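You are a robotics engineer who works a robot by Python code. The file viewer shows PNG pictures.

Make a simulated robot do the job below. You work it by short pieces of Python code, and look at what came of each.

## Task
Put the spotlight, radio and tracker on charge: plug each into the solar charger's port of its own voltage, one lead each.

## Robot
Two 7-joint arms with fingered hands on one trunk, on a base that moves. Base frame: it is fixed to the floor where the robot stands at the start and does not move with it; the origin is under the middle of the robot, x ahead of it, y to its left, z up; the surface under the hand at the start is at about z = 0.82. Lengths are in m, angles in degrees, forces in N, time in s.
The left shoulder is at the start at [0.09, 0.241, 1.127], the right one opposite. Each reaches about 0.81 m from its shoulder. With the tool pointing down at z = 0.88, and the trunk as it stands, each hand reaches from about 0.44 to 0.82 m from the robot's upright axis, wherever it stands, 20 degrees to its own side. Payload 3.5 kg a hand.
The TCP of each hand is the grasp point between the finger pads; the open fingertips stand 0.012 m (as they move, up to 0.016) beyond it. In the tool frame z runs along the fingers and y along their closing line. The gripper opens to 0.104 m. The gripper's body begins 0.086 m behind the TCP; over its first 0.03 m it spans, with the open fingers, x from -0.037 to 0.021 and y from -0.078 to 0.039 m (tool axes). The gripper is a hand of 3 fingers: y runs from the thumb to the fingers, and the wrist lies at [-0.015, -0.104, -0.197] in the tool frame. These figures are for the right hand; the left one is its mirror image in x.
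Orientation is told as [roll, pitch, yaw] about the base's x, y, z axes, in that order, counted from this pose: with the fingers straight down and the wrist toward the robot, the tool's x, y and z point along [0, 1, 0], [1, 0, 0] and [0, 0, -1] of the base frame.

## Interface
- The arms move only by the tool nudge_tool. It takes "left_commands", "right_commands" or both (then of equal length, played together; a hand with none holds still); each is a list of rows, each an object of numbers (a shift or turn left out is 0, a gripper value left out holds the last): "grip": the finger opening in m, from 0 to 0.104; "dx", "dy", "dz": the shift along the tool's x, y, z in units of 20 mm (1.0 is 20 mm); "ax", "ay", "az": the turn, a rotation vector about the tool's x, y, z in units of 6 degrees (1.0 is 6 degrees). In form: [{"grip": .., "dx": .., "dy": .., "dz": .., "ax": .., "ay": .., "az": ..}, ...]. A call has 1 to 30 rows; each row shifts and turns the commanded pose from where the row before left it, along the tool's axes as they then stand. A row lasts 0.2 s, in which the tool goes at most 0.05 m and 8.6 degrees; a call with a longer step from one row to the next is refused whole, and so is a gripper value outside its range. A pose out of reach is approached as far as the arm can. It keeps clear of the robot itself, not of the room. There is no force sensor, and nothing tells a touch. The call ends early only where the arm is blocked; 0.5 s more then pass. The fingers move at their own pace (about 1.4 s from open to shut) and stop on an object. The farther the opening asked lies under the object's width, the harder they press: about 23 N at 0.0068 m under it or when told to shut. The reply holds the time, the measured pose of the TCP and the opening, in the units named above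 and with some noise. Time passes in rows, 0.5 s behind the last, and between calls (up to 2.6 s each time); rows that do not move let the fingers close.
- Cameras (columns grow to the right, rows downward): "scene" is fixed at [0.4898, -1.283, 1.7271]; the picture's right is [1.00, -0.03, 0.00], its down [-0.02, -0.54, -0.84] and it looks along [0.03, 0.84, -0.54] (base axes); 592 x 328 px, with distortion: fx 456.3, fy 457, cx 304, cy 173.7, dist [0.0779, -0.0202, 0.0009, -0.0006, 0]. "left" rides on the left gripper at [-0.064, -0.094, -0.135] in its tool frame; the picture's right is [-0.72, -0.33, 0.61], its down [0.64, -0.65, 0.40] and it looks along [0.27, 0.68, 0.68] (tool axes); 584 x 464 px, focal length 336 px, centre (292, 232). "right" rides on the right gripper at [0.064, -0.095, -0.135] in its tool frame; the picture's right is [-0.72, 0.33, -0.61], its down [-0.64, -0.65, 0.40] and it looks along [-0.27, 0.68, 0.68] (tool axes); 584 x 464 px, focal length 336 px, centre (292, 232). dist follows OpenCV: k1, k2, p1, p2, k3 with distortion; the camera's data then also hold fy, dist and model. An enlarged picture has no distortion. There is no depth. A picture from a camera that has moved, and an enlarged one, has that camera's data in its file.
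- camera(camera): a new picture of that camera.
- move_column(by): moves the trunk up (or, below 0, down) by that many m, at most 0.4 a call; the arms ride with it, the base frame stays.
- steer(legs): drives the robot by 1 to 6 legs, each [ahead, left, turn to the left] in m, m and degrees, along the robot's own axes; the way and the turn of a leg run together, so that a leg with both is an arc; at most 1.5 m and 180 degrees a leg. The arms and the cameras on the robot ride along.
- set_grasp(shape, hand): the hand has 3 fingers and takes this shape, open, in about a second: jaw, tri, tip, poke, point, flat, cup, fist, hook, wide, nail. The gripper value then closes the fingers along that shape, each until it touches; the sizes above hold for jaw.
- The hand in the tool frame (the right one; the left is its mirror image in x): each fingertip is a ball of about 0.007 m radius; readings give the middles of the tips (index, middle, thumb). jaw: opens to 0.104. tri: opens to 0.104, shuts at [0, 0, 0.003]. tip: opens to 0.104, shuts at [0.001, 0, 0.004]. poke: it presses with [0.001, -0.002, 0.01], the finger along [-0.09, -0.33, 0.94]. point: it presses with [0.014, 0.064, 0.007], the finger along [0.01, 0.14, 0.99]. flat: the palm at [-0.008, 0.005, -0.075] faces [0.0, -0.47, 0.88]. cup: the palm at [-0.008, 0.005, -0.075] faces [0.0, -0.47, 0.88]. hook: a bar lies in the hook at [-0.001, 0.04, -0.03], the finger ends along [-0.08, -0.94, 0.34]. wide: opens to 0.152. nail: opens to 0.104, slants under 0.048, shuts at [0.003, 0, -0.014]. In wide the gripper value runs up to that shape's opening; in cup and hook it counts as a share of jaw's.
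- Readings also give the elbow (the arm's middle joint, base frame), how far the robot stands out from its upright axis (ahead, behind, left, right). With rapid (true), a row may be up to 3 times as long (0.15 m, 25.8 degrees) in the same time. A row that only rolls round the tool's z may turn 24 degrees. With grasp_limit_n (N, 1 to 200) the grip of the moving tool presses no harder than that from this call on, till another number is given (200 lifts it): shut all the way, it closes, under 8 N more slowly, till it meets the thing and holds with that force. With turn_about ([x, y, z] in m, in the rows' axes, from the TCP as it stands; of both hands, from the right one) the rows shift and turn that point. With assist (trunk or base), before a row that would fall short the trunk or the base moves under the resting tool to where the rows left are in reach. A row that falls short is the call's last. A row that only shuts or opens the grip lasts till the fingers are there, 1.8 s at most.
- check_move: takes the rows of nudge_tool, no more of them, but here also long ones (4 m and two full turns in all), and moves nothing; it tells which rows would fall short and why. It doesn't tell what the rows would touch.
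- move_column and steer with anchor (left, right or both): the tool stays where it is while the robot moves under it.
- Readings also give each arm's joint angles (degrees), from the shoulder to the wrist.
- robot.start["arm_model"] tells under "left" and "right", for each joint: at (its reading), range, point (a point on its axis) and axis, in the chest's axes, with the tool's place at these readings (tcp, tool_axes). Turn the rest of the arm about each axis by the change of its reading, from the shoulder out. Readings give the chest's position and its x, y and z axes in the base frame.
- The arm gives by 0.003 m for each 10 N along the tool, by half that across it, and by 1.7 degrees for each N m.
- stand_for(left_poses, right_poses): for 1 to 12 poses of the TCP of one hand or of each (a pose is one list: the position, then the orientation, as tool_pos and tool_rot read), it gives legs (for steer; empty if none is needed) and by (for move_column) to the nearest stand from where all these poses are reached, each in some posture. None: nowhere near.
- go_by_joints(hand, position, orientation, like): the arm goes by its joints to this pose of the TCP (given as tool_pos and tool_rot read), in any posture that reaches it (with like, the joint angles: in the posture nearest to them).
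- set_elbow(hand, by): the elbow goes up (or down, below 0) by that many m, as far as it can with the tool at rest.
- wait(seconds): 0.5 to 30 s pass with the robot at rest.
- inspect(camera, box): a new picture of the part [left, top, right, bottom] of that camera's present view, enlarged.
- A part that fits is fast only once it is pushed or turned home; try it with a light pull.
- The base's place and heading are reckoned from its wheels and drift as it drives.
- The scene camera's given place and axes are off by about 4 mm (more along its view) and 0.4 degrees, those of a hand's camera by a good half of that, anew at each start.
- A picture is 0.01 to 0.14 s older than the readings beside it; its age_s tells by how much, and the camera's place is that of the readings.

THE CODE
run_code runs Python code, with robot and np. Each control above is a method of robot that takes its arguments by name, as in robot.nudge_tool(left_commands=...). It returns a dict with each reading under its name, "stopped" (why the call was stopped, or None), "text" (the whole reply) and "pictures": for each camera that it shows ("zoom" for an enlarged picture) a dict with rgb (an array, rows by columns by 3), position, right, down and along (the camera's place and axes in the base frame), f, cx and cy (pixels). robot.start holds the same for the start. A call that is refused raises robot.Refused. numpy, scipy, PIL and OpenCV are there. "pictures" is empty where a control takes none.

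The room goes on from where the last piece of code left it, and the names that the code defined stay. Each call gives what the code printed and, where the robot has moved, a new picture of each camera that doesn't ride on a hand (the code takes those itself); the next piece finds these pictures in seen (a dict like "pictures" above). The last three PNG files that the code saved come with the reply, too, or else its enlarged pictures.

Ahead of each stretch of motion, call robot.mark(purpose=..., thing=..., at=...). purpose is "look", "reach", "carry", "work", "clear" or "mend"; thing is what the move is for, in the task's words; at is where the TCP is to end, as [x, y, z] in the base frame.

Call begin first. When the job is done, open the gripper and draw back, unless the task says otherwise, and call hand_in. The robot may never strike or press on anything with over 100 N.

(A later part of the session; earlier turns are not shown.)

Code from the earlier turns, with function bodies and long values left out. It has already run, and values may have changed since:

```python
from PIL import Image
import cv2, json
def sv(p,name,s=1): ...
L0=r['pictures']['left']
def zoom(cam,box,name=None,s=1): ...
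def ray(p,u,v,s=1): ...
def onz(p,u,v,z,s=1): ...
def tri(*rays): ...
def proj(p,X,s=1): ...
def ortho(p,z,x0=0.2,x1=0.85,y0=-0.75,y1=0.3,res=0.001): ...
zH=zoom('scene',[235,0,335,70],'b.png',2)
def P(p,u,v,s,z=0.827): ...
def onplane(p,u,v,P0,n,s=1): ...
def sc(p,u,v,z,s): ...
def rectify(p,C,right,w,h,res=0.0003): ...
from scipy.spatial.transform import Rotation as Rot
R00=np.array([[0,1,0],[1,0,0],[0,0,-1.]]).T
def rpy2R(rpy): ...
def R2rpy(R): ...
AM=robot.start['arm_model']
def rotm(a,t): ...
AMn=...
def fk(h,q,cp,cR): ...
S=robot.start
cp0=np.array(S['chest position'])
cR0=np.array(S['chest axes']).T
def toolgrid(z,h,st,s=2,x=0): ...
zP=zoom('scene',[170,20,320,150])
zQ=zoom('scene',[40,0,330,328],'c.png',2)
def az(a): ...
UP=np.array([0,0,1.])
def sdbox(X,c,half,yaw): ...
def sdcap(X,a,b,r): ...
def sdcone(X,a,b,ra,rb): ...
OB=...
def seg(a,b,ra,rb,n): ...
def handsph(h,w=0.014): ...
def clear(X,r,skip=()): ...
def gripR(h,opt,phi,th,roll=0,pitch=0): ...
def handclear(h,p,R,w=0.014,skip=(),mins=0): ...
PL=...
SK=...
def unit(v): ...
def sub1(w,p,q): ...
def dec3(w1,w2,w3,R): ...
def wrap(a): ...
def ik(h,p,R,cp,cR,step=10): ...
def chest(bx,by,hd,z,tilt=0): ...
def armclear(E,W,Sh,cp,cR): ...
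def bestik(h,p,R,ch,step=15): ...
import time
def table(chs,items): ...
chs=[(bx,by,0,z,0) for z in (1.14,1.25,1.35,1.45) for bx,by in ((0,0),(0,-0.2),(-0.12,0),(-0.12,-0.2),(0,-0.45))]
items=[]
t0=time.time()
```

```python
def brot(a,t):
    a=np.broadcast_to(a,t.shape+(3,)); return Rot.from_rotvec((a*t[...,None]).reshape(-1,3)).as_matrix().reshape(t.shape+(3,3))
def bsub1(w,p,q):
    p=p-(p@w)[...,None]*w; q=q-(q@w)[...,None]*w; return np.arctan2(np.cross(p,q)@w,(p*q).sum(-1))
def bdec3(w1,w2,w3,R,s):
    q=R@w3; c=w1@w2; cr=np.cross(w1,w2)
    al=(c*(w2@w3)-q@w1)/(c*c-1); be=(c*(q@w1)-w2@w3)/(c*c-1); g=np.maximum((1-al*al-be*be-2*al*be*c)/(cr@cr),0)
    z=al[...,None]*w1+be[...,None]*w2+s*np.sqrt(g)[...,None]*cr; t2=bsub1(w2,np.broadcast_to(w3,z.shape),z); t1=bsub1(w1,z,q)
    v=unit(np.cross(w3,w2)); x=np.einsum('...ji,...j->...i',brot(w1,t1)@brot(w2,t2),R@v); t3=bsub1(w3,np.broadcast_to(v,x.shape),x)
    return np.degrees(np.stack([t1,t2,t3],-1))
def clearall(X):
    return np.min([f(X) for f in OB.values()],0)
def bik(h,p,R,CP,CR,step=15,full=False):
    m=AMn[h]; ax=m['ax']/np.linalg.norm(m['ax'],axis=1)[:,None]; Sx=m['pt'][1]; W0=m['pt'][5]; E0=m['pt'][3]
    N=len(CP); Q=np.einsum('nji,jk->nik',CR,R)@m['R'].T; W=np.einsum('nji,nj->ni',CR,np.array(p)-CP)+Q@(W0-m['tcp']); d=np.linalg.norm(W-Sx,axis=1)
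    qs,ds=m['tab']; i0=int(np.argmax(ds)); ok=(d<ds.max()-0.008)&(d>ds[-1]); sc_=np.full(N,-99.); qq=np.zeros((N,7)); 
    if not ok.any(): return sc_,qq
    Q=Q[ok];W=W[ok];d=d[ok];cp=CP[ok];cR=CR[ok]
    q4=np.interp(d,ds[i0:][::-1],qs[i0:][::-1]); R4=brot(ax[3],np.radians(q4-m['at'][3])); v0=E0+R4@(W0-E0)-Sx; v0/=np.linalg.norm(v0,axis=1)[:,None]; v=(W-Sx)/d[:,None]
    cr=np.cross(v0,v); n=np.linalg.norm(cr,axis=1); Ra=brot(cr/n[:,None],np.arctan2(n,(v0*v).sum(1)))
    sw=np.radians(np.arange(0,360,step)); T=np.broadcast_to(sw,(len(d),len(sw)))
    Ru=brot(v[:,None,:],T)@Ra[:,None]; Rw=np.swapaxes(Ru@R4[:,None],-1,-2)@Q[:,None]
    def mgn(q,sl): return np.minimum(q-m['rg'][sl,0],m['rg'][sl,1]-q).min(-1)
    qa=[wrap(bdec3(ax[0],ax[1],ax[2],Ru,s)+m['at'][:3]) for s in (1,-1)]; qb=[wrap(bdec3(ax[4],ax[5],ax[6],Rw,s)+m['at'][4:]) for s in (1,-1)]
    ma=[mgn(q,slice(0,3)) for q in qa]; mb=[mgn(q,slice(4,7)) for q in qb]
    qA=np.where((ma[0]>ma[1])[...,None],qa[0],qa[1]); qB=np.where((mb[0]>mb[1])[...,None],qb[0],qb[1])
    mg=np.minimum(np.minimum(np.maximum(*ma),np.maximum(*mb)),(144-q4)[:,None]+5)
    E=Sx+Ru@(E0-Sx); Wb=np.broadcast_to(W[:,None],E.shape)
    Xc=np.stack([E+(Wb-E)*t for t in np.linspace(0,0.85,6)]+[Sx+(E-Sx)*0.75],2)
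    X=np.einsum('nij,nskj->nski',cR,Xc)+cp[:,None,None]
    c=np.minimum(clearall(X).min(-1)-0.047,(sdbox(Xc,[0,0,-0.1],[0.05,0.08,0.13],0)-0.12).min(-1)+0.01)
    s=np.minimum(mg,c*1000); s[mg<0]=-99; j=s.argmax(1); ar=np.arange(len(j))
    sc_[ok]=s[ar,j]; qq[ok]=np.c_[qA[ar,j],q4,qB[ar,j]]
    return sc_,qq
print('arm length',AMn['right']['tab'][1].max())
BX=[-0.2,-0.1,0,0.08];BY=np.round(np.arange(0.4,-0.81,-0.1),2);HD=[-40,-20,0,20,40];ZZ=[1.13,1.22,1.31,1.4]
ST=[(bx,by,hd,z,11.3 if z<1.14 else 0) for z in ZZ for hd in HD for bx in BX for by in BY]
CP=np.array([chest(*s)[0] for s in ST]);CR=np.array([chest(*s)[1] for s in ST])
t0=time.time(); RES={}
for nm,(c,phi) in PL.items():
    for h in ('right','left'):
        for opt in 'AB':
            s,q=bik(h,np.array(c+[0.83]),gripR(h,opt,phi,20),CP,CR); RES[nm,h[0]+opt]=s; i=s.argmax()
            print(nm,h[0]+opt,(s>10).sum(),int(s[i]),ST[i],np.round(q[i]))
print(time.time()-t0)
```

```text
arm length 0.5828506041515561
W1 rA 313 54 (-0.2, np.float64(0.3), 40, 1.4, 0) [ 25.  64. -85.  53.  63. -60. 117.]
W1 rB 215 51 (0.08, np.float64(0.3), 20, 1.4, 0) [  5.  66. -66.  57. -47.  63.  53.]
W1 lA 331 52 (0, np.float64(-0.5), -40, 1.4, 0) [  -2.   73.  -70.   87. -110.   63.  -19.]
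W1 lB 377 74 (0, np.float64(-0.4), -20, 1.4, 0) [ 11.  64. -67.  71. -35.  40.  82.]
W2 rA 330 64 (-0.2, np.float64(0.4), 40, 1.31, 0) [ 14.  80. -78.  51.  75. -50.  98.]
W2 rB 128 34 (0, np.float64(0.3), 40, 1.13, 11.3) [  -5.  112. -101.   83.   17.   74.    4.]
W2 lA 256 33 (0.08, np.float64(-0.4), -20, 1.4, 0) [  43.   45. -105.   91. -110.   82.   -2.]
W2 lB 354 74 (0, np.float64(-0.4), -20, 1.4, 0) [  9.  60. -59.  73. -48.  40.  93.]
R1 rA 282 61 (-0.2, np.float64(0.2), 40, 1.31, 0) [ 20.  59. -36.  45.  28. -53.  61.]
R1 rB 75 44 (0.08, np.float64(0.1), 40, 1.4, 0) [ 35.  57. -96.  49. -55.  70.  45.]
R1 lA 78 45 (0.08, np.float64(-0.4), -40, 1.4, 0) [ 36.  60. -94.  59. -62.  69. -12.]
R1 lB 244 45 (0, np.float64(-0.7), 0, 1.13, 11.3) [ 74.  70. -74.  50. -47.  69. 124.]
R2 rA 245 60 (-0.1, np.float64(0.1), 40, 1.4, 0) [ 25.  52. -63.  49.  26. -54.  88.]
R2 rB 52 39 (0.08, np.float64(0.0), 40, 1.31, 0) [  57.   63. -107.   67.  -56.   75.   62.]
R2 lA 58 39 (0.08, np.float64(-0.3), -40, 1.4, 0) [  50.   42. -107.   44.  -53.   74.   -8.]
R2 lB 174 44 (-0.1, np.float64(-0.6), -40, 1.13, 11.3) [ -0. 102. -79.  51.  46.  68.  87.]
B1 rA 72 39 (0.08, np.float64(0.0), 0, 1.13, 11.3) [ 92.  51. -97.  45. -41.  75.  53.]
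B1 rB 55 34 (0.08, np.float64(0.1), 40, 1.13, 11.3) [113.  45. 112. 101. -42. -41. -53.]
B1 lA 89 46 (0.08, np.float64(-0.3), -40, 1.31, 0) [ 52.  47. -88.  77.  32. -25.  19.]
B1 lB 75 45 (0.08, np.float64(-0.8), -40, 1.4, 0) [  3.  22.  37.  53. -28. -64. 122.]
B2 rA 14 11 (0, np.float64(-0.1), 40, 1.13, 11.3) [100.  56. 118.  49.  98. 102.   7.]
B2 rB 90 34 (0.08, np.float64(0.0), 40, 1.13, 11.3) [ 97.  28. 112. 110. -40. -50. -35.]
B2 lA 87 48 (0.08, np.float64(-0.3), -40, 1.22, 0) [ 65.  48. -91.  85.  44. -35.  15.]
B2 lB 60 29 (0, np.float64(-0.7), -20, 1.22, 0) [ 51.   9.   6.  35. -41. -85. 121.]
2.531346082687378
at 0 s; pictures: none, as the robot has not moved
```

```python
BX=[-0.2,-0.14,-0.07,0.0];BY=np.round(np.arange(0.4,-0.81,-0.1),2);HD=[-60,-45,-30,-15,0,15,30,45,60];ZZ=[(1.10,25),(1.13,11.3),(1.22,0),(1.22,11),(1.31,0),(1.31,11),(1.4,0),(1.4,11)]
ST=[(bx,float(by),hd,z,t) for z,t in ZZ for hd in HD for bx in BX for by in BY]
CP=np.array([chest(*s)[0] for s in ST]);CR=np.array([chest(*s)[1] for s in ST])
t0=time.time(); RES={}
def sockclear(h,opt,nm,th,roll):
    c,phi=SK[nm];R=gripR(h,opt,phi,th,roll); s=handsph(h,0.03); m=s[:,2]<-0.05
    return min(clear(s[m,:3]@R.T+np.array(c+[0.86])-b*az(phi),s[m,3])[0] for b in (0.02,0.045))
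TH=20
for h in ('right','left'):
  for opt in 'AB':
    for nm,(c,phi) in PL.items():
        s,q=bik(h,np.array(c+[0.83]),gripR(h,opt,phi,TH),CP,CR); RES[nm,h[0]+opt]=(s,q,np.zeros(len(s)))
    for nm,(c,phi) in SK.items():
        bs=np.full(len(ST),-99.);bq=np.zeros((len(ST),7));br=np.zeros(len(ST))
        for roll in range(-60,61,20):
            if sockclear(h,opt,nm,TH,roll)<0.010: continue
            s,q=bik(h,np.array(c+[0.86])-0.025*az(phi),gripR(h,opt,phi,TH,roll),CP,CR); m=s>bs; bs[m]=s[m];bq[m]=q[m];br[m]=roll
        RES[nm,h[0]+opt]=(bs,bq,br)
print(time.time()-t0)
def pair(names,ho,n=2,mask=None):
    s=np.min([RES[a,ho][0] for a in names],0)
    if mask is not None: s=np.where(mask,s,-99)
    for i in np.argsort(-s)[:n]:
        if s[i]>-50: print(names,ho,int(s[i]),(s>8).sum(),ST[i],*[(np.round(RES[a,ho][1][i]).astype(int).tolist(),int(RES[a,ho][2][i])) for a in names])
        else: print(names,ho,'none'); break
mask=np.array([not(s[3]>1.2 and s[4]>5) for s in ST])
for pr in [('R1','spot'),('R2','p12'),('W1','tracker'),('W2','p24'),('W2','p5'),('W2','p9'),('B1','p5'),('B1','p9'),('B2','radio')]:
    for ho in ('rA','rB','lA','lB'): pair(pr,ho,1,mask)
```

```text
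58.48181962966919
('R1', 'spot') rA 61 592 (-0.07, 0.3, 15, 1.31, 0) ([37, 55, -62, 58, 25, -53, 64], 0) ([21, 82, -70, 52, -44, 37, 19], -40)
('R1', 'spot') rB 37 104 (0.0, 0.0, 60, 1.4, 0) ([24, 59, -94, 35, -34, 73, 38], 0) ([-12, 66, -100, 104, -2, -77, -118], 0)
('R1', 'spot') lA 43 177 (0.0, -0.3, -60, 1.4, 0) ([20, 63, -79, 48, -50, 71, -16], 0) ([-13, 52, -66, 105, -65, -62, 98], -20)
('R1', 'spot') lB 32 280 (0.0, -0.5, -60, 1.4, 0) ([-23, 22, 94, 39, -113, 75, 99], 0) ([29, 58, -104, 110, -129, 83, 65], 0)
('R2', 'p12') rA 59 422 (0.0, 0.2, 30, 1.4, 0) ([12, 59, -57, 67, 16, -55, 93], 0) ([28, 58, -59, 44, -65, 36, 68], -20)
('R2', 'p12') rB 37 128 (0.0, -0.1, 60, 1.31, 0) ([49, 69, -105, 54, -40, 76, 55], 0) ([51, 79, -96, 100, -126, 68, 18], 20)
('R2', 'p12') lA 41 138 (0.0, -0.4, -60, 1.31, 0) ([33, 81, -101, 58, -39, 73, -26], 0) ([6, 100, -95, 86, 68, 25, -15], 20)
('R2', 'p12') lB 45 375 (-0.07, -0.7, -15, 1.1, 25) ([-9, 102, -15, 49, -1, 68, 105], 0) ([9, 97, -1, 67, -95, 59, -82], -20)
('W1', 'tracker') rA 68 694 (-0.2, 0.4, 45, 1.4, 0) ([4, 62, -71, 31, 77, -45, 97], 0) ([4, 70, -58, 74, 40, -46, -29], -60)
('W1', 'tracker') rB 50 466 (-0.14, 0.1, 60, 1.4, 0) ([-7, 67, -74, 46, 3, 61, 44], 0) ([-13, 76, -63, 99, -29, -26, -85], 60)
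('W1', 'tracker') lA 50 659 (-0.07, -0.5, -45, 1.4, 0) ([14, 73, -89, 75, -94, 57, -30], 0) ([-9, 79, -89, 74, -12, -21, 43], 60)
('W1', 'tracker') lB 66 790 (-0.14, -0.2, -30, 1.4, 0) ([32, 48, -77, 58, -43, 36, 105], 0) ([1, 69, -54, 76, -75, 13, -69], -60)
('W2', 'p24') rA 43 333 (-0.07, 0.0, 60, 1.4, 0) ([32, 64, -103, 95, -115, 70, -8], 0) ([15, 74, -72, 60, 83, -23, -47], -40)
('W2', 'p24') rB 35 302 (-0.14, 0.0, 60, 1.13, 11.3) ([131, 50, 109, 106, 54, 80, 4], 0) ([44, 110, -71, 96, -114, 74, -21], 0)
('W2', 'p24') lA 33 369 (0.0, -0.1, -45, 1.31, 0) ([66, 32, -112, 83, -75, 81, 14], 0) ([68, 36, -99, 60, 66, -59, -21], 40)
('W2', 'p24') lB 65 411 (0.0, -0.5, -30, 1.4, 0) ([0, 70, -74, 60, -1, 49, 55], 0) ([34, 64, -81, 55, -91, 27, -54], -40)
('W2', 'p5') rA 43 302 (-0.07, 0.0, 60, 1.4, 0) ([32, 64, -103, 95, -115, 70, -8], 0) ([19, 68, -76, 52, 66, -39, -40], -60)
('W2', 'p5') rB 35 292 (-0.14, 0.0, 60, 1.13, 11.3) ([131, 50, 109, 106, 54, 80, 4], 0) ([15, 109, -59, 92, -119, 77, -16], -20)
('W2', 'p5') lA 33 360 (0.0, -0.1, -45, 1.31, 0) ([66, 32, -112, 83, -75, 81, 14], 0) ([68, 38, -100, 64, 69, -40, -17], 20)
('W2', 'p5') lB 66 391 (0.0, -0.5, -30, 1.4, 0) ([0, 70, -74, 60, -1, 49, 55], 0) ([22, 56, -56, 45, -61, 32, -91], -60)
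('W2', 'p9') rA 32 185 (-0.07, -0.2, 60, 1.4, 0) ([50, 38, -106, 72, -98, 82, -13], 0) ([-5, 68, -50, 47, 13, 32, 30], 0)
('W2', 'p9') rB 35 264 (-0.14, 0.0, 60, 1.13, 11.3) ([131, 50, 109, 106, 54, 80, 4], 0) ([41, 110, -83, 88, -125, 73, -21], -20)
('W2', 'p9') lA 33 325 (0.0, -0.1, -45, 1.31, 0) ([66, 32, -112, 83, -75, 81, 14], 0) ([31, 11, -1, 60, 30, -55, -62], 0)
('W2', 'p9') lB 55 346 (0.0, -0.3, -30, 1.4, 0) ([6, 62, -65, 86, -46, 21, 101], 0) ([48, 36, -91, 52, -102, 23, -25], -60)
('B1', 'p5') rA 40 93 (-0.07, -0.2, 60, 1.13, 11.3) ([11, 104, -92, 53, 43, 73, 19], 0) ([-1, 105, -17, 104, 76, -74, -25], -60)
('B1', 'p5') rB 27 111 (0.0, 0.0, 60, 1.13, 11.3) ([124, 62, 104, 94, -48, -31, -47], 0) ([130, 40, 100, 121, -68, -41, -16], 20)
('B1', 'p5') lA 42 196 (0.0, -0.2, -60, 1.31, 0) ([57, 55, -97, 63, 41, -15, 27], 0) ([19, 76, -53, 95, 52, -39, -8], 20)
('B1', 'p5') lB 45 147 (0.0, -0.5, -60, 1.4, 0) ([38, 46, -89, 35, -115, 69, -5], 0) ([-19, 22, 75, 55, 52, -69, 74], -60)
('B1', 'p9') rA 40 179 (-0.14, -0.3, 60, 1.1, 25) ([34, 106, -84, 49, 27, 71, 32], 0) ([-23, 46, 74, 85, -67, 71, 95], 20)
('B1', 'p9') rB 27 115 (0.0, 0.0, 60, 1.13, 11.3) ([124, 62, 104, 94, -48, -31, -47], 0) ([123, 40, 106, 120, -40, -28, -40], 0)
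('B1', 'p9') lA 44 190 (0.0, -0.3, -60, 1.22, 0) ([49, 81, -83, 92, 46, -21, 17], 0) ([8, 101, -71, 102, 77, 34, -15], -20)
('B1', 'p9') lB 45 135 (0.0, -0.5, -60, 1.4, 0) ([38, 46, -89, 35, -115, 69, -5], 0) ([-7, 78, -81, 67, -106, -26, 2], -60)
('B2', 'radio') rA 11 93 (0.0, -0.1, 45, 1.13, 11.3) ([100, 65, 120, 46, 96, 102, 7], 0) ([116, 48, 98, 102, 100, 67, -11], -40)
('B2', 'radio') rB 31 195 (0.0, -0.1, 45, 1.1, 25) ([118, 28, 107, 113, -47, -47, -33], 0) ([132, 59, 88, 104, -75, -61, -5], 20)
('B2', 'radio') lA 44 204 (0.0, -0.7, -60, 1.31, 0) ([3, 83, -98, 52, 69, 50, 11], 0) ([11, 99, -94, 98, 59, 35, -25], 0)
('B2', 'radio') lB 30 162 (-0.14, -0.4, -60, 1.13, 11.3) ([81, 18, 78, 41, 75, 81, -65], 0) ([-17, 108, 3, 106, -96, 52, -10], -40)
at 0 s; pictures: none, as the robot has not moved
```

```python
# tracker antenna rods
for a,c in [((739,498),(640,222)),((587,593),(637,95)),((768,504),(641,352)),((602,605),(638,160)),((792,511),(646,473)),((614,616),(641,270))]:
    print(onplane(L0,*a,[0.481,0,0],np.array([1.,0,0]),1.5))
for nm,(c,phi) in PL.items():
    print(nm)
    for th in (15,20,25,30):
        out=[]
        for roll in (-10,-5,0,5,10):
            R=gripR('left','B',phi,th,roll); p=np.array(c+[0.83])-0.004*az(phi)
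            d,k,i=handclear('left',p,R,0.03,('table',)); out.append('%4d %-7s %2d'%(d*1000,k[:7],i))
        print('  ',th,' '.join(out))
for nm in SK:
    print(nm)
    for th in (15,20,25,30): print('  ',th,[int(1000*sockclear('left','B',nm,th,r)) for r in range(-60,41,10)])
```

```text
[ 0.481  -0.0035  1.0858]
[0.481  0.102  1.0886]
[ 0.481  -0.0132  1.0406]
[0.481  0.1116 1.0451]
[ 0.481  -0.0221  0.9907]
[0.481  0.1226 0.9995]
W1
   15   44 tracker 32   36 tracker 32   30 tracker 32   26 tracker 32   23 tracker 32
   20   33 tracker 32   25 tracker 32   19 tracker 32   14 tracker 32   11 tracker 32
   25   23 tracker 32   14 tracker 32    7 tracker 32    2 tracker 32    0 tracker 32
   30   13 tracker 32    4 tracker 32   -3 tracker 32   -9 tracker 32  -11 tracker 32
W2
   15   67 tracker 32   57 tracker 32   47 tracker 32   38 tracker 32   30 tracker 32
   20   54 tr ant  34   49 tracker 32   38 tracker 33   27 tracker 33   17 tracker 33
   25   39 tr ant  34   36 tr ant  34   27 tracker 33   15 tracker 33    4 tracker 33
   30   25 tr ant  34   21 tr ant  34   18 tracker 34    5 tracker 33   -6 tracker 33
R1
   15   27 tr ant  34   22 tr ant  34   22 tr ant  34   25 tr ant  34   30 tr ant  34
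   20   13 tr ant  34    7 tr ant  34    6 tr ant  34    9 tr ant  34   16 tr ant  34
   25   -1 tr ant  34   -7 tr ant  34   -9 tr ant  34   -4 tr ant  34    4 tr ant  34
   30  -14 tr ant  34  -21 tr ant  34  -23 tr ant  34  -16 tr ant  34   -3 tr ant  34
R2
   15   28 charger 19   30 charger 19   30 tr ant  34   24 tr ant  34   22 tr ant  34
   20   27 charger 19   25 tr ant  34   16 tr ant  34    9 tr ant  34    6 tr ant  34
   25   25 tr ant  34   13 tr ant  34    3 tr ant  34   -3 tr ant  34   -7 tr ant  34
   30   17 tr ant  34    3 tr ant  34   -7 tr ant  34  -15 tr ant  34  -16 tr ant  34
B1
   15   -3 charger 11    0 charger 11    3 charger 11    3 radio a 34   -9 radio a 34
   20   -2 charger 11    0 charger 11    3 charger 11    7 charger 11    2 radio a 34
   25   -1 charger 11    1 charger 11    4 charger 11    8 charger 11   -3 radio   33
   30    0 charger 11    2 charger 11    5 charger 11   -1 radio   33  -12 radio   33
B2
   15   11 radio a 34   -4 radio a 34  -17 radio a 34  -26 radio a 34  -27 radio a 34
   20   17 radio a 34    4 radio a 34   -5 radio a 34  -11 radio a 34  -20 radio   32
   25   11 radio   32    2 radio   32   -7 radio   32  -17 radio   32  -27 radio   32
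   30    2 radio   32   -6 radio   32  -16 radio   32  -26 radio   32  -34 radio   32
p12
   15 [1, 16, 25, 25, 23, 18, 15, 1, -6, -13, -29]
   20 [-12, 9, 30, 30, 26, 22, 11, -13, -21, -27, -38]
   25 [-20, 8, 33, 33, 30, 27, 3, -25, -35, -39, -49]
   30 [-17, 13, 34, 37, 34, 31, -1, -31, -47, -34, -56]
p24
   15 [14, 14, 14, 14, 14, 12, -7, -17, -23, -6, -20]
   20 [16, 19, 19, 19, 19, -1, -23, -32, -39, -13, -30]
   25 [15, 24, 24, 24, 17, -14, -37, -46, -49, -19, -39]
   30 [13, 24, 28, 28, 9, -22, -51, -59, -53, -25, -49]
p5
   15 [14, 14, 14, 14, 5, -6, -9, 0, 6, -8, -7]
   20 [16, 19, 19, 11, -9, -22, -21, -13, -3, -20, -18]
   25 [15, 24, 24, -1, -23, -35, -32, -22, -12, -30, -27]
   30 [13, 24, 14, -10, -33, -47, -44, -26, -19, -37, -35]
p9
   15 [14, 14, 9, 1, 1, 0, 8, 14, 14, 8, -17]
   20 [16, 9, -5, -12, -12, -10, 1, 14, 6, 5, -1]
   25 [15, -3, -19, -23, -26, -20, -3, 5, -2, -3, -4]
   30 [6, -13, -29, -34, -37, -26, -5, -2, -11, -10, -12]
spot
   15 [4, -17, -26, -26, -22, -2, 15, 15, 15, 15, 15]
   20 [6, -11, -12, -12, -12, 0, 20, 20, 20, 20, 20]
   25 [13, 1, 0, 0, 0, 7, 24, 24, 24, 24, 24]
   30 [13, 15, 14, 14, 14, 19, 29, 29, 29, 29, 29]
radio
   15 [15, 15, 15, 14, 14, 14, 14, 14, 14, 14, 14]
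   20 [16, 20, 19, 19, 19, 19, 19, 19, 19, 19, 19]
   25 [15, 24, 24, 24, 23, 23, 23, 23, 23, 23, 23]
   30 [13, 24, 28, 28, 28, 28, 28, 28, 28, 28, 28]
tracker
   15 [15, 15, 15, 14, 14, 14, 14, 14, 14, 14, 14]
   20 [16, 20, 19, 19, 19, 19, 19, 19, 19, 19, 19]
   25 [15, 24, 24, 24, 24, 24, 24, 24, 24, 24, 24]
   30 [13, 24, 28, 28, 28, 28, 28, 28, 28, 28, 28]
at 0 s; pictures: none, as the robot has not moved
```

```python
OB['tr ant']=lambda X:np.min([sdcap(X,[0.481,0.05,0.93],[0.481,0.05,1.1],0.005)]+[sdcap(X,[0.481,0.05-w,z],[0.481,0.05+w,z],0.004) for w,z in ((0.055,1.087),(0.064,1.042),(0.074,0.995))],0)
def pickpose(nm,th,roll): c,phi=PL[nm]; return np.array(c+[0.83])-0.004*az(phi),gripR('left','B',phi,th,roll)
def sockpose(nm,th,roll,b=0.025): c,phi=SK[nm]; return np.array(c+[0.86])-b*az(phi),gripR('left','B',phi,th,roll)
POS={'W1':[pickpose('W1',20,-3)],'W2':[pickpose('W2',20,0)],'R1':[pickpose('R1',17,0)],'R2':[pickpose('R2',17,-3)],'B1':[pickpose('B1',18,0)],'B2':[pickpose('B2',20,-8)],
 'p12':[sockpose('p12',18,r) for r in (-40,-25,-10)],'p24':[sockpose('p24',18,r) for r in (-35,-20)],'p5':[sockpose('p5',18,r) for r in (-45,-35)],'p9':[sockpose('p9',18,r) for r in (-55,10)],
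 'spot':[sockpose('spot',18,r) for r in (0,15,30)],'radio':[sockpose('radio',20,r) for r in (-30,-15,0,15)],'tracker':[sockpose('tracker',18,r) for r in (-30,-15,0,15)]}
BX=[-0.15,-0.1,-0.05,0.0,0.03];BY=np.round(np.arange(-0.1,-0.76,-0.05),2);HD=[-75,-60,-50,-40,-30,-20,-10,0];ZZ=[(1.13,11.3),(1.2,0),(1.2,11),(1.27,0),(1.27,11),(1.33,0),(1.33,11),(1.39,0),(1.39,11)]
ST=[(bx,float(by),hd,z,t) for z,t in ZZ for hd in HD for bx in BX for by in BY]
CP=np.array([chest(*s)[0] for s in ST]);CR=np.array([chest(*s)[1] for s in ST])
RS={}
for k,v in POS.items():
    o=[bik('left',p,R,CP,CR) for p,R in v]; s=np.array([a[0] for a in o]); j=s.argmax(0); RS[k]=(s.max(0),np.array([a[1] for a in o])[j,np.arange(len(j))],j)
def show(names,mask,n=3):
    s=np.min([RS[a][0] for a in names],0); s=np.where(mask,s,-99)
    for i in np.argsort(-s)[:n]: print(ST[i],int(s[i]),{a:int(RS[a][0][i]) for a in RS})
    return np.argmax(s)
for mask in (np.array([not(s[3]>1.15 and s[4]>5) for s in ST]),np.array([s[4]>5 for s in ST])):
    print('all'); i=show(list(RS),mask)
    print('red white'); show(['W1','W2','R1','R2','p12','p24','spot','tracker'],mask)
    print('blue'); show(['B1','B2','p5','p9','radio'],mask)
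```

```text
all
(0.0, -0.5, -60, 1.39, 0) 30 {'W1': 35, 'W2': 35, 'R1': 38, 'R2': 42, 'B1': 44, 'B2': 40, 'p12': 46, 'p24': 41, 'p5': 55, 'p9': 45, 'spot': 32, 'radio': 30, 'tracker': 39}
(0.03, -0.5, -60, 1.39, 0) 28 {'W1': 34, 'W2': 38, 'R1': 35, 'R2': 39, 'B1': 43, 'B2': 37, 'p12': 42, 'p24': 40, 'p5': 54, 'p9': 48, 'spot': 28, 'radio': 30, 'tracker': 41}
(0.03, -0.45, -60, 1.39, 0) 28 {'W1': 34, 'W2': 39, 'R1': 28, 'R2': 34, 'B1': 42, 'B2': 38, 'p12': 43, 'p24': 35, 'p5': 35, 'p9': 41, 'spot': 29, 'radio': 31, 'tracker': 41}
red white
(-0.1, -0.35, -75, 1.39, 0) 37 {'W1': 39, 'W2': 41, 'R1': 39, 'R2': 40, 'B1': -99, 'B2': -99, 'p12': 52, 'p24': 48, 'p5': 52, 'p9': 40, 'spot': 37, 'radio': 42, 'tracker': 40}
(-0.15, -0.35, -75, 1.33, 0) 35 {'W1': 37, 'W2': 40, 'R1': 43, 'R2': 39, 'B1': -99, 'B2': -99, 'p12': 46, 'p24': 43, 'p5': 44, 'p9': 36, 'spot': 35, 'radio': 46, 'tracker': 40}
(-0.1, -0.25, -75, 1.39, 0) 34 {'W1': 43, 'W2': 49, 'R1': 34, 'R2': 39, 'B1': -99, 'B2': -99, 'p12': 57, 'p24': 57, 'p5': 58, 'p9': 50, 'spot': 34, 'radio': 52, 'tracker': 42}
blue
(-0.1, -0.65, -50, 1.2, 0) 40 {'W1': -99, 'W2': -99, 'R1': -99, 'R2': -99, 'B1': 43, 'B2': 40, 'p12': 39, 'p24': 31, 'p5': 43, 'p9': 40, 'spot': 20, 'radio': 41, 'tracker': 45}
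(-0.05, -0.3, -75, 1.27, 0) 39 {'W1': 24, 'W2': 32, 'R1': 23, 'R2': 35, 'B1': 41, 'B2': 42, 'p12': 41, 'p24': 39, 'p5': 39, 'p9': 42, 'spot': 19, 'radio': 43, 'tracker': 33}
(-0.05, -0.35, -75, 1.27, 0) 39 {'W1': 34, 'W2': 29, 'R1': 24, 'R2': 36, 'B1': 39, 'B2': 39, 'p12': 40, 'p24': 39, 'p5': 39, 'p9': 41, 'spot': 20, 'radio': 40, 'tracker': 40}
all
(-0.05, -0.45, -60, 1.39, 11) 31 {'W1': 35, 'W2': 40, 'R1': 45, 'R2': 44, 'B1': 46, 'B2': 40, 'p12': 51, 'p24': 48, 'p5': 53, 'p9': 43, 'spot': 31, 'radio': 33, 'tracker': 47}
(0.0, -0.35, -75, 1.39, 11) 30 {'W1': 36, 'W2': 36, 'R1': 30, 'R2': 42, 'B1': 42, 'B2': 36, 'p12': 43, 'p24': 32, 'p5': 32, 'p9': 38, 'spot': 34, 'radio': 32, 'tracker': 43}
(0.03, -0.4, -75, 1.39, 11) 29 {'W1': 29, 'W2': 32, 'R1': 31, 'R2': 39, 'B1': 41, 'B2': 35, 'p12': 42, 'p24': 46, 'p5': 35, 'p9': 39, 'spot': 33, 'radio': 38, 'tracker': 40}
red white
(-0.1, -0.3, -75, 1.39, 11) 37 {'W1': 39, 'W2': 41, 'R1': 37, 'R2': 40, 'B1': -99, 'B2': -99, 'p12': 55, 'p24': 48, 'p5': 52, 'p9': 43, 'spot': 39, 'radio': 42, 'tracker': 46}
(-0.15, -0.25, -75, 1.39, 11) 37 {'W1': 45, 'W2': 49, 'R1': 43, 'R2': 39, 'B1': -99, 'B2': -99, 'p12': 65, 'p24': 53, 'p5': 67, 'p9': 41, 'spot': 37, 'radio': 50, 'tracker': 45}
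(-0.1, -0.35, -75, 1.39, 11) 35 {'W1': 35, 'W2': 35, 'R1': 43, 'R2': 42, 'B1': -99, 'B2': -99, 'p12': 55, 'p24': 49, 'p5': 52, 'p9': 49, 'spot': 36, 'radio': 39, 'tracker': 45}
blue
(-0.15, -0.4, -75, 1.2, 11) 42 {'W1': 19, 'W2': 18, 'R1': 28, 'R2': 33, 'B1': 44, 'B2': 43, 'p12': 41, 'p24': 42, 'p5': 42, 'p9': 45, 'spot': 22, 'radio': 44, 'tracker': 43}
(-0.15, -0.6, -50, 1.2, 11) 41 {'W1': -99, 'W2': -99, 'R1': -99, 'R2': -99, 'B1': 44, 'B2': 41, 'p12': 37, 'p24': 30, 'p5': 41, 'p9': 41, 'spot': 21, 'radio': 42, 'tracker': 44}
(-0.15, -0.5, -60, 1.2, 11) 40 {'W1': 20, 'W2': 16, 'R1': 29, 'R2': 34, 'B1': 45, 'B2': 42, 'p12': 42, 'p24': 42, 'p5': 42, 'p9': 40, 'spot': 20, 'radio': 41, 'tracker': 48}
at 0 s; pictures: none, as the robot has not moved
```

```python
def rd(r,keys=('time_s','stopped','left_tool_pos','left_tool_rot','left_gripper_width','left_joint angles','left_elbow','robot x, y, heading','chest position','chest axes')):
    global ST_; ST_=r
    for k in keys: print(k,r.get(k),end='; ')
    print()
robot.mark(purpose='reach',thing='stand for the leads',at=[0.29,-0.40,1.54])
r=robot.move_column(by=0.26); rd(r)
L1=robot.camera(camera='left')['pictures']['left']; R1=robot.camera(camera='right')['pictures']['right']
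r=robot.steer(legs=[[0,0,-60]]); rd(r); print(r['stands out'])
L2=robot.camera(camera='left')['pictures']['left']; R2=robot.camera(camera='right')['pictures']['right']
sv(L2,'a.png',1.5); sv(R2,'b.png',1.5); sv(R1,'c.png',1.5)
```

```text
time_s 3.9; stopped None; left_tool_pos [0.4938, 0.0521, 1.5409]; left_tool_rot [0.0, 0.0, 0.1]; left_gripper_width 0.1039; left_joint angles [117.3, 3.7, -51.8, 60.7, 59.3, -115.2, 46.2]; left_elbow [0.2922, 0.2369, 1.5366]; robot x, y, heading [0.001, -0.0013, 0.1]; chest position [0.0096, 0.0004, 1.3894]; chest axes [[0.9996, 0.0, -0.0277], [0.0, 1.0, 0.0001], [0.0277, -0.0001, 0.9996]]; 
time_s 6.8; stopped None; left_tool_pos [0.2774, -0.4105, 1.541]; left_tool_rot [0.1, 0.1, -62.0]; left_gripper_width 0.1039; left_joint angles [117.3, 3.6, -51.9, 60.7, 59.3, -115.2, 46.2]; left_elbow [0.3471, -0.1514, 1.5382]; robot x, y, heading [0.0019, -0.0018, -61.9]; chest position [0.0032, -0.0085, 1.3903]; chest axes [[0.4674, -0.8836, -0.0273], [0.8839, 0.4676, 0.0003], [0.0125, -0.0243, 0.9996]]; 
[0.569, 0.24, 0.313, 0.539]
at 7 s; pictures: scene, a.png, b.png, c.png
```

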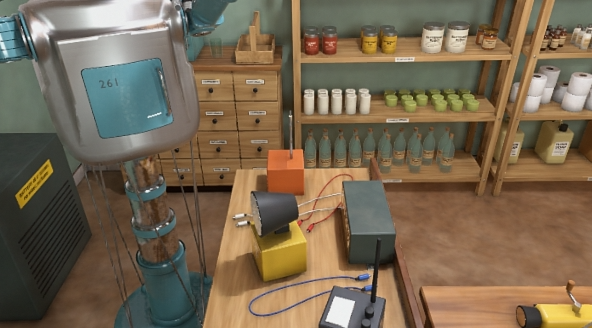

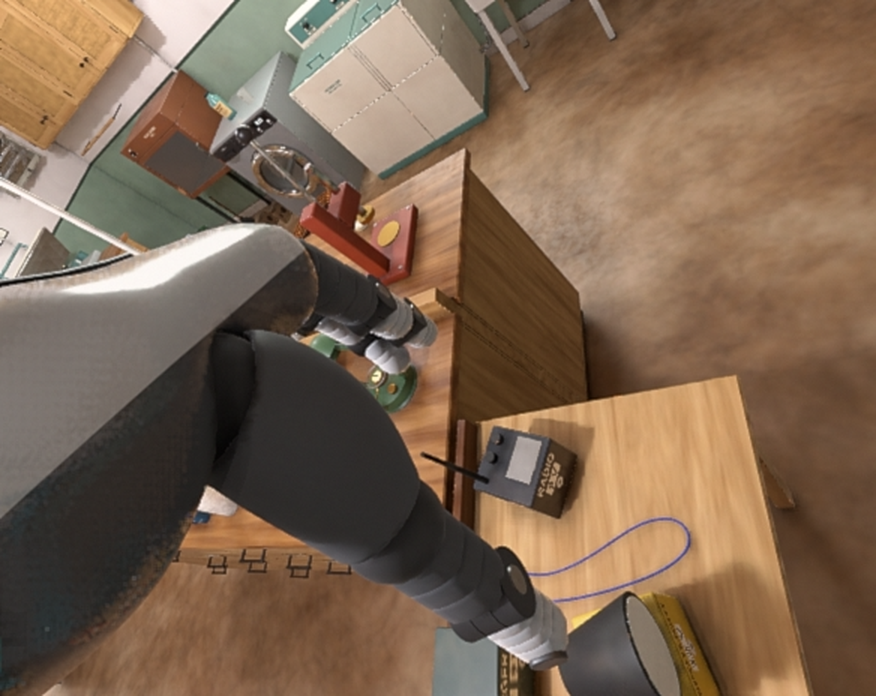

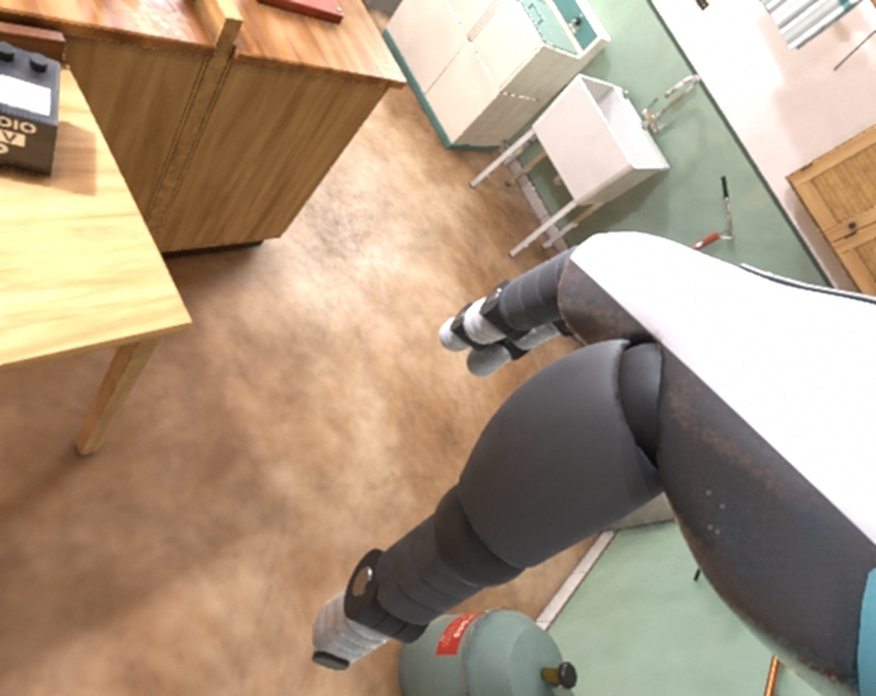

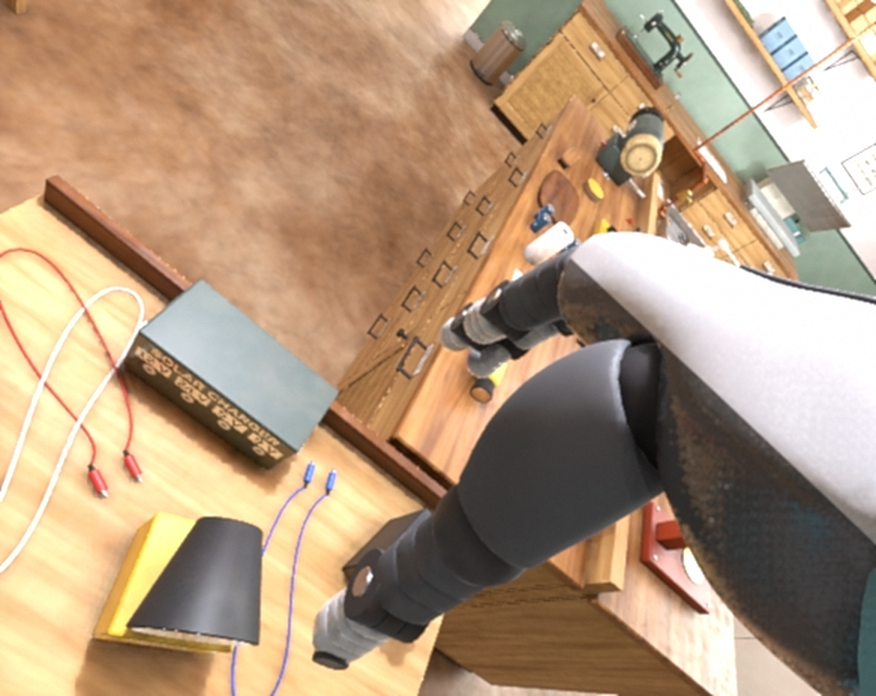

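```python
zR=zoom('left',[330,285,400,350],'a.png',1.5)
Image.fromarray(ortho(R2,0.0,-1.0,1.0,-2.0,0.2,0.0025)).save('b.png')
print('leg',onz(R2,88,452,0,1.5),'bottle',onz(R2,402,660,0.0,1.5),onz(R2,402,660,0.1,1.5), 'table corner',onz(R2,190,322,0.82,1.5),onz(L2,738,376,0.82,1.5))
zS=zoom('left',[425,400,490,464],'c.png',1.5)
```

```text
leg [ 0.2893 -0.6963  0.    ] bottle [-0.7169 -1.2123  0.    ] [-0.6738 -1.1597  0.1   ] table corner [ 0.2605 -0.7271  0.82  ] [ 0.2607 -0.7241  0.82  ]
at 7 s; pictures: a.png, b.png, c.png
```

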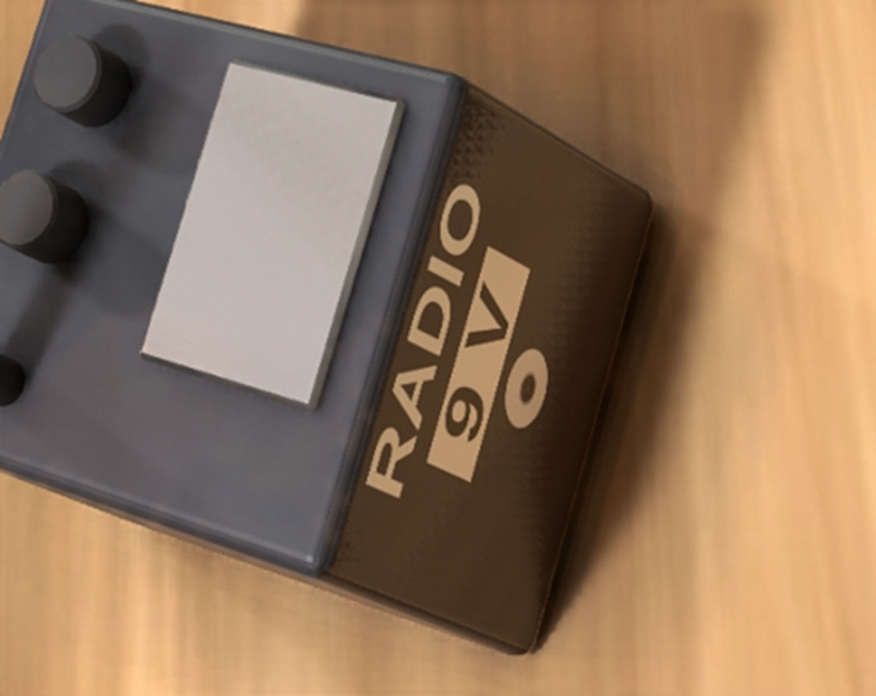

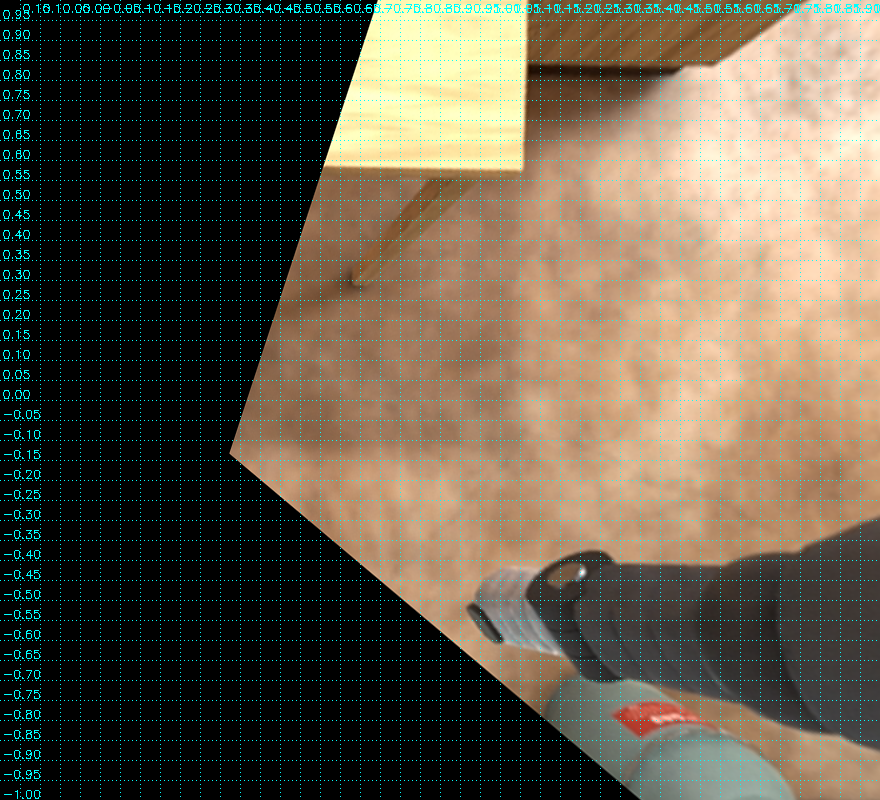

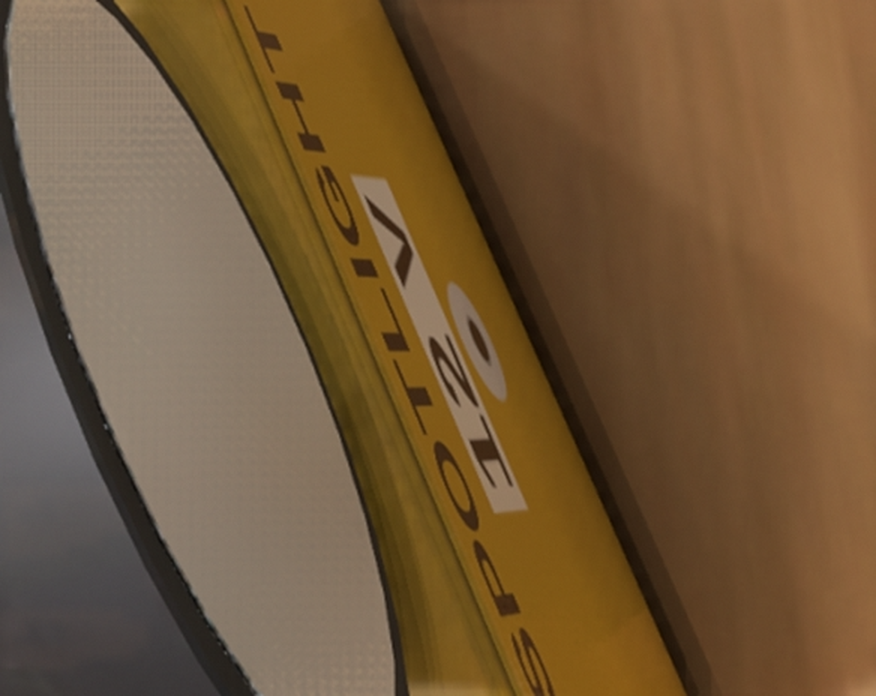

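```python
ST=[(bx,float(by),-62,1.39,1.6) for bx in (-0.03,0,0.02,0.04) for by in np.round(np.arange(-0.36,-0.58,-0.03),2)]
CP=np.array([chest(*s)[0] for s in ST]);CR=np.array([chest(*s)[1] for s in ST])
RS={}
for k,v in POS.items():
    o=[bik('left',p,R,CP,CR,8) for p,R in v]; s=np.array([a[0] for a in o]); j=s.argmax(0); RS[k]=(s.max(0),np.array([a[1] for a in o])[j,np.arange(len(j))],j)
i=show(list(RS),np.ones(len(ST),bool),8)
for k in RS: print(k,np.round(RS[k][1][i]),RS[k][2][i])
```

```text
(0, -0.45, -62, 1.39, 1.6) 32 {'W1': 41, 'W2': 42, 'R1': 33, 'R2': 38, 'B1': 44, 'B2': 39, 'p12': 55, 'p24': 40, 'p5': 57, 'p9': 49, 'spot': 32, 'radio': 33, 'tracker': 43}
(0, -0.48, -62, 1.39, 1.6) 31 {'W1': 35, 'W2': 38, 'R1': 37, 'R2': 42, 'B1': 45, 'B2': 39, 'p12': 46, 'p24': 48, 'p5': 56, 'p9': 46, 'spot': 31, 'radio': 32, 'tracker': 42}
(0, -0.42, -62, 1.39, 1.6) 31 {'W1': 44, 'W2': 40, 'R1': 31, 'R2': 36, 'B1': 43, 'B2': 41, 'p12': 54, 'p24': 57, 'p5': 39, 'p9': 51, 'spot': 33, 'radio': 35, 'tracker': 47}
(0.02, -0.48, -62, 1.39, 1.6) 30 {'W1': 36, 'W2': 37, 'R1': 34, 'R2': 40, 'B1': 43, 'B2': 38, 'p12': 50, 'p24': 38, 'p5': 41, 'p9': 47, 'spot': 32, 'radio': 30, 'tracker': 38}
(0.02, -0.45, -62, 1.39, 1.6) 29 {'W1': 40, 'W2': 43, 'R1': 31, 'R2': 38, 'B1': 42, 'B2': 39, 'p12': 49, 'p24': 36, 'p5': 59, 'p9': 51, 'spot': 29, 'radio': 30, 'tracker': 44}
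(0.04, -0.51, -62, 1.39, 1.6) 28 {'W1': 30, 'W2': 33, 'R1': 35, 'R2': 44, 'B1': 41, 'B2': 36, 'p12': 44, 'p24': 55, 'p5': 35, 'p9': 43, 'spot': 32, 'radio': 28, 'tracker': 37}
(0.04, -0.48, -62, 1.39, 1.6) 28 {'W1': 35, 'W2': 38, 'R1': 31, 'R2': 41, 'B1': 42, 'B2': 36, 'p12': 51, 'p24': 49, 'p5': 38, 'p9': 40, 'spot': 33, 'radio': 28, 'tracker': 39}
(0.02, -0.42, -62, 1.39, 1.6) 28 {'W1': 42, 'W2': 43, 'R1': 28, 'R2': 36, 'B1': 40, 'B2': 40, 'p12': 41, 'p24': 54, 'p5': 49, 'p9': 52, 'spot': 30, 'radio': 32, 'tracker': 45}
W1 [ -25.   60. -104.   56.   73.   74.   15.] 0
W2 [-23.  63. -99.  61.  69.  71.  13.] 0
R1 [ -13.   11.  104.   61. -128.   81.  105.] 0
R2 [ -10.   71. -100.   59.   94.   57.   48.] 0
B1 [  46.   47. -100.   39. -105.   70.   -3.] 0
B2 [  41.   48.  -82.   42. -118.   69.   -1.] 0
p12 [ -5.  85. -92.  73. -23.  -8. -84.] 1
p24 [-26.  17.  65.  77.  30. -67.  96.] 0
p5 [ -9.  85. -79.  79. -75. -12. -32.] 0
p9 [-12.  83. -69.  79. -88. -15. -19.] 0
spot [  38.   57. -107.  111. -123.   83.   66.] 0
radio [  61.   50. -114.   88. -131.   70.   23.] 1
tracker [ -22.   64.  -95.   84.   17.  -58. -116.] 3
at 7 s; pictures: none, as the robot has not moved
```

```python
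robot.mark(purpose='reach',thing='stand for the leads',at=[0.277,-0.87,1.54])
hd=np.radians(-61.9); d=np.array([-0.002,-0.458])
r=robot.steer(legs=[[float(d@[np.cos(hd),np.sin(hd)]),float(d@[-np.sin(hd),np.cos(hd)]),0]]); rd(r)
r=robot.set_grasp(shape='tip',hand='left'); rd(r); print(r['left_fingertips'])
L3=robot.camera(camera='left')['pictures']['left']; sv(L3,'a.png',1.5)
```

```text
time_s 10.2; stopped None; left_tool_pos [0.275, -0.8591, 1.5405]; left_tool_rot [0.0, 0.1, -61.9]; left_gripper_width 0.1039; left_joint angles [117.3, 3.7, -51.8, 60.7, 59.4, -115.2, 46.2]; left_elbow [0.3441, -0.598, 1.534]; robot x, y, heading [-0.0035, -0.451, -61.8]; chest position [0.0018, -0.4589, 1.3893]; chest axes [[0.4707, -0.8819, -0.0271], [0.8822, 0.4708, -0.0002], [0.0129, -0.0238, 0.9996]]; 
time_s 11.1; stopped None; left_tool_pos [0.2755, -0.8602, 1.5407]; left_tool_rot [0.1, 0.0, -61.9]; left_gripper_width 0.0974; left_joint angles [117.3, 3.7, -51.8, 60.7, 59.4, -115.2, 46.2]; left_elbow [0.3441, -0.598, 1.534]; robot x, y, heading [-0.0035, -0.4511, -61.8]; chest position [0.0026, -0.4594, 1.3894]; chest axes [[0.4706, -0.8819, -0.0274], [0.8822, 0.4708, 0.0], [0.0129, -0.0242, 0.9996]]; 
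[[0.0005, 0.0582, 0.0016], [0.0089, -0.0032, -0.0446], [0.0004, -0.0588, 0.0014]]
at 11 s; pictures: scene, a.png
```

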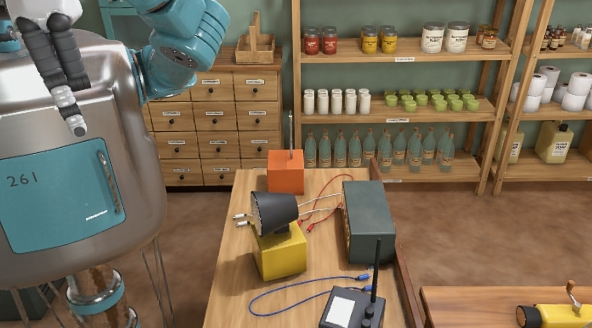

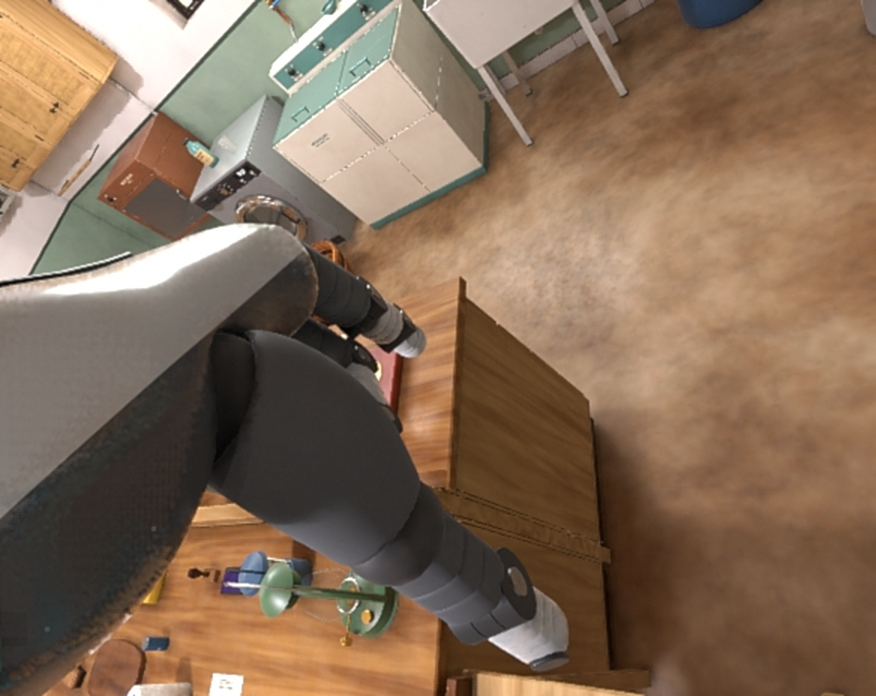

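```python
def getch(r): return np.array(r['chest position']),Rot.from_matrix(np.array(r['chest axes']).T).as_matrix()
CH=getch(ST_)
def listik(p,R,step=15,mm=8):
    for q,mg,E,W,Sh in ik('left',p,R,*CH,step):
        c=armclear(E,W,Sh,*CH)
        if mg>mm and c>0.008: print('    ',np.round(q).astype(int),int(mg),int(c*1000),np.round(E,2))
for nm,ps in [('B1',pickpose('B1',18,0)),('p9 r10',sockpose('p9',18,10)),('p9 r-55',sockpose('p9',18,-55)),('B2',pickpose('B2',20,-8)),('radio',sockpose('radio',20,-10))]:
    print(nm); listik(*ps,step=20)
```

```text
B1
     [ 23  37 -23  38  17 -85 161] 10 16 [ 0.43 -0.38  1.17]
     [  28   43  -45   38 -145   82  -13] 18 16 [ 0.45 -0.38  1.19]
     [  35   46  -69   38 -127   77   -8] 36 16 [ 0.46 -0.39  1.2 ]
     [  44   47  -94   38 -109   72   -4] 36 16 [ 0.47 -0.4   1.22]
     [  53   45 -120   38  -91   65   -3] 27 16 [ 0.48 -0.42  1.23]
     [  54   13  123   38 -133  -51  139] 24 16 [ 0.41 -0.51  1.2 ]
     [ 54  13 123  38  47  51 -41] 24 16 [ 0.41 -0.51  1.2 ]
     [  48   11  105   38 -112  -57  135] 33 16 [ 0.39 -0.5   1.18]
     [ 48  11 105  38  68  57 -45] 33 16 [ 0.39 -0.5   1.18]
     [ 41  10  87  38 -92 -64 133] 33 16 [ 0.38 -0.49  1.17]
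     [ 41  10  87  38  88  64 -47] 33 16 [ 0.38 -0.49  1.17]
     [ 35  12  69  38 -74 -70 134] 34 16 [ 0.38 -0.47  1.15]
     [ 35  12  69  38 106  70 -46] 34 16 [ 0.38 -0.47  1.15]
     [ 29  15  51  38 -56 -77 137] 34 16 [ 0.38 -0.45  1.14]
     [ 29  15  51  38 124  77 -43] 36 16 [ 0.38 -0.45  1.14]
     [ 25  19  34  38 -38 -82 142] 30 16 [ 0.39 -0.43  1.14]
     [ 25  19  34  38 142  82 -38] 21 16 [ 0.39 -0.43  1.14]
     [ 22  25  16  38 -20 -85 148] 24 16 [ 0.4  -0.41  1.15]
     [ 21  31  -3  38  -2 -86 155] 17 16 [ 0.42 -0.39  1.16]
p9 r10
     [   3   59  -42   76 -147   91   -3] 17 26 [ 0.46 -0.27  1.22]
     [  25   65  -78   76 -132   83    6] 32 42 [ 0.49 -0.3   1.25]
     [  52   64 -119   76 -118   72   14] 28 51 [ 0.51 -0.34  1.28]
     [  58    2  129   76 -135  -24  121] 18 57 [ 0.37 -0.56  1.21]
     [ 58   2 129  76  45  24 -59] 18 57 [ 0.37 -0.56  1.21]
     [  48   -4  112   76 -108  -35  107] 18 57 [ 0.33 -0.55  1.17]
     [ 48  -4 112  76  72  35 -73] 18 57 [ 0.33 -0.55  1.17]
     [ 36  -7  95  76 -90 -48 104] 16 48 [ 0.3  -0.52  1.14]
     [ 36  -7  95  76  90  48 -76] 16 48 [ 0.3  -0.52  1.14]
     [ 24  -6  78  76 -76 -61 106] 16 25 [ 0.28 -0.48  1.11]
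     [ 24  -6  78  76 104  61 -74] 16 25 [ 0.28 -0.48  1.11]
p9 r-55
     [-34  26  42  79  59 -53 112] 31 27 [ 0.29 -0.17  1.16]
     [ -34   26   42   79 -121   53  -68] 31 27 [ 0.29 -0.17  1.16]
     [-43  36  31  79  68 -41 120] 23 31 [ 0.32 -0.15  1.2 ]
     [ -43   36   31   79 -112   41  -60] 23 31 [ 0.32 -0.15  1.2 ]
     [-50  47  19  79  78 -28 127] 16 31 [ 0.36 -0.13  1.24]
     [ -50   47   19   79 -102   28  -53] 16 31 [ 0.36 -0.13  1.24]
     [-54  58   7  79  89 -15 131] 11 31 [ 0.4  -0.14  1.28]
     [-54  58   7  79 -91  15 -49] 11 31 [ 0.4  -0.14  1.28]
     [-54  71  -9  79 136  -3  99] 12 31 [ 0.44 -0.17  1.31]
     [-54  71  -9  79 -44   3 -81] 12 31 [ 0.44 -0.17  1.31]
     [-29  81 -49  79 -94 -12 -17] 37 31 [ 0.48 -0.21  1.32]
     [-29  81 -49  79  86  12 163] 8 31 [ 0.48 -0.21  1.32]
     [151  99 131  79 -94 -12 -17] 16 31 [ 0.48 -0.21  1.32]
     [151  99 131  79  86  12 163] 8 31 [ 0.48 -0.21  1.32]
     [-13  12  68  79  37 -72  92] 34 11 [ 0.27 -0.27  1.11]
     [ -13   12   68   79 -143   72  -88] 21 11 [ 0.27 -0.27  1.11]
     [-25  18  55  79  48 -63 103] 40 19 [ 0.27 -0.21  1.13]
     [ -25   18   55   79 -132   63  -77] 32 19 [ 0.27 -0.21  1.13]
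B2
radio
     [  36   49  -77   85 -144   87    8] 19 101 [ 0.47 -0.38  1.21]
     [  56   48 -107   85   49  -77 -161] 10 114 [ 0.49 -0.42  1.25]
     [  56   48 -107   85 -131   77   19] 32 114 [ 0.49 -0.42  1.25]
     [  72   42 -133   85   60  -66 -153] 13 114 [ 0.49 -0.47  1.29]
     [  72   42 -133   85 -120   66   27] 13 114 [ 0.49 -0.47  1.29]
     [  7  -5  20  85 -39 -84 123] 17 31 [ 0.23 -0.42  1.09]
     [  7  -5  20  85 141  84 -57] 17 31 [ 0.23 -0.42  1.09]
     [  4   7   5  85 -25 -92 135] 23 56 [ 0.28 -0.38  1.09]
     [  4   7   5  85 155  92 -45] 9 56 [ 0.28 -0.38  1.09]
     [  5  20 -11  85 -10 -96 148] 18 19 [ 0.33 -0.36  1.11]
     [ 10  33 -28  85   6 -97 162] 9 17 [ 0.39 -0.35  1.13]
at 11 s; pictures: none, as the robot has not moved
```

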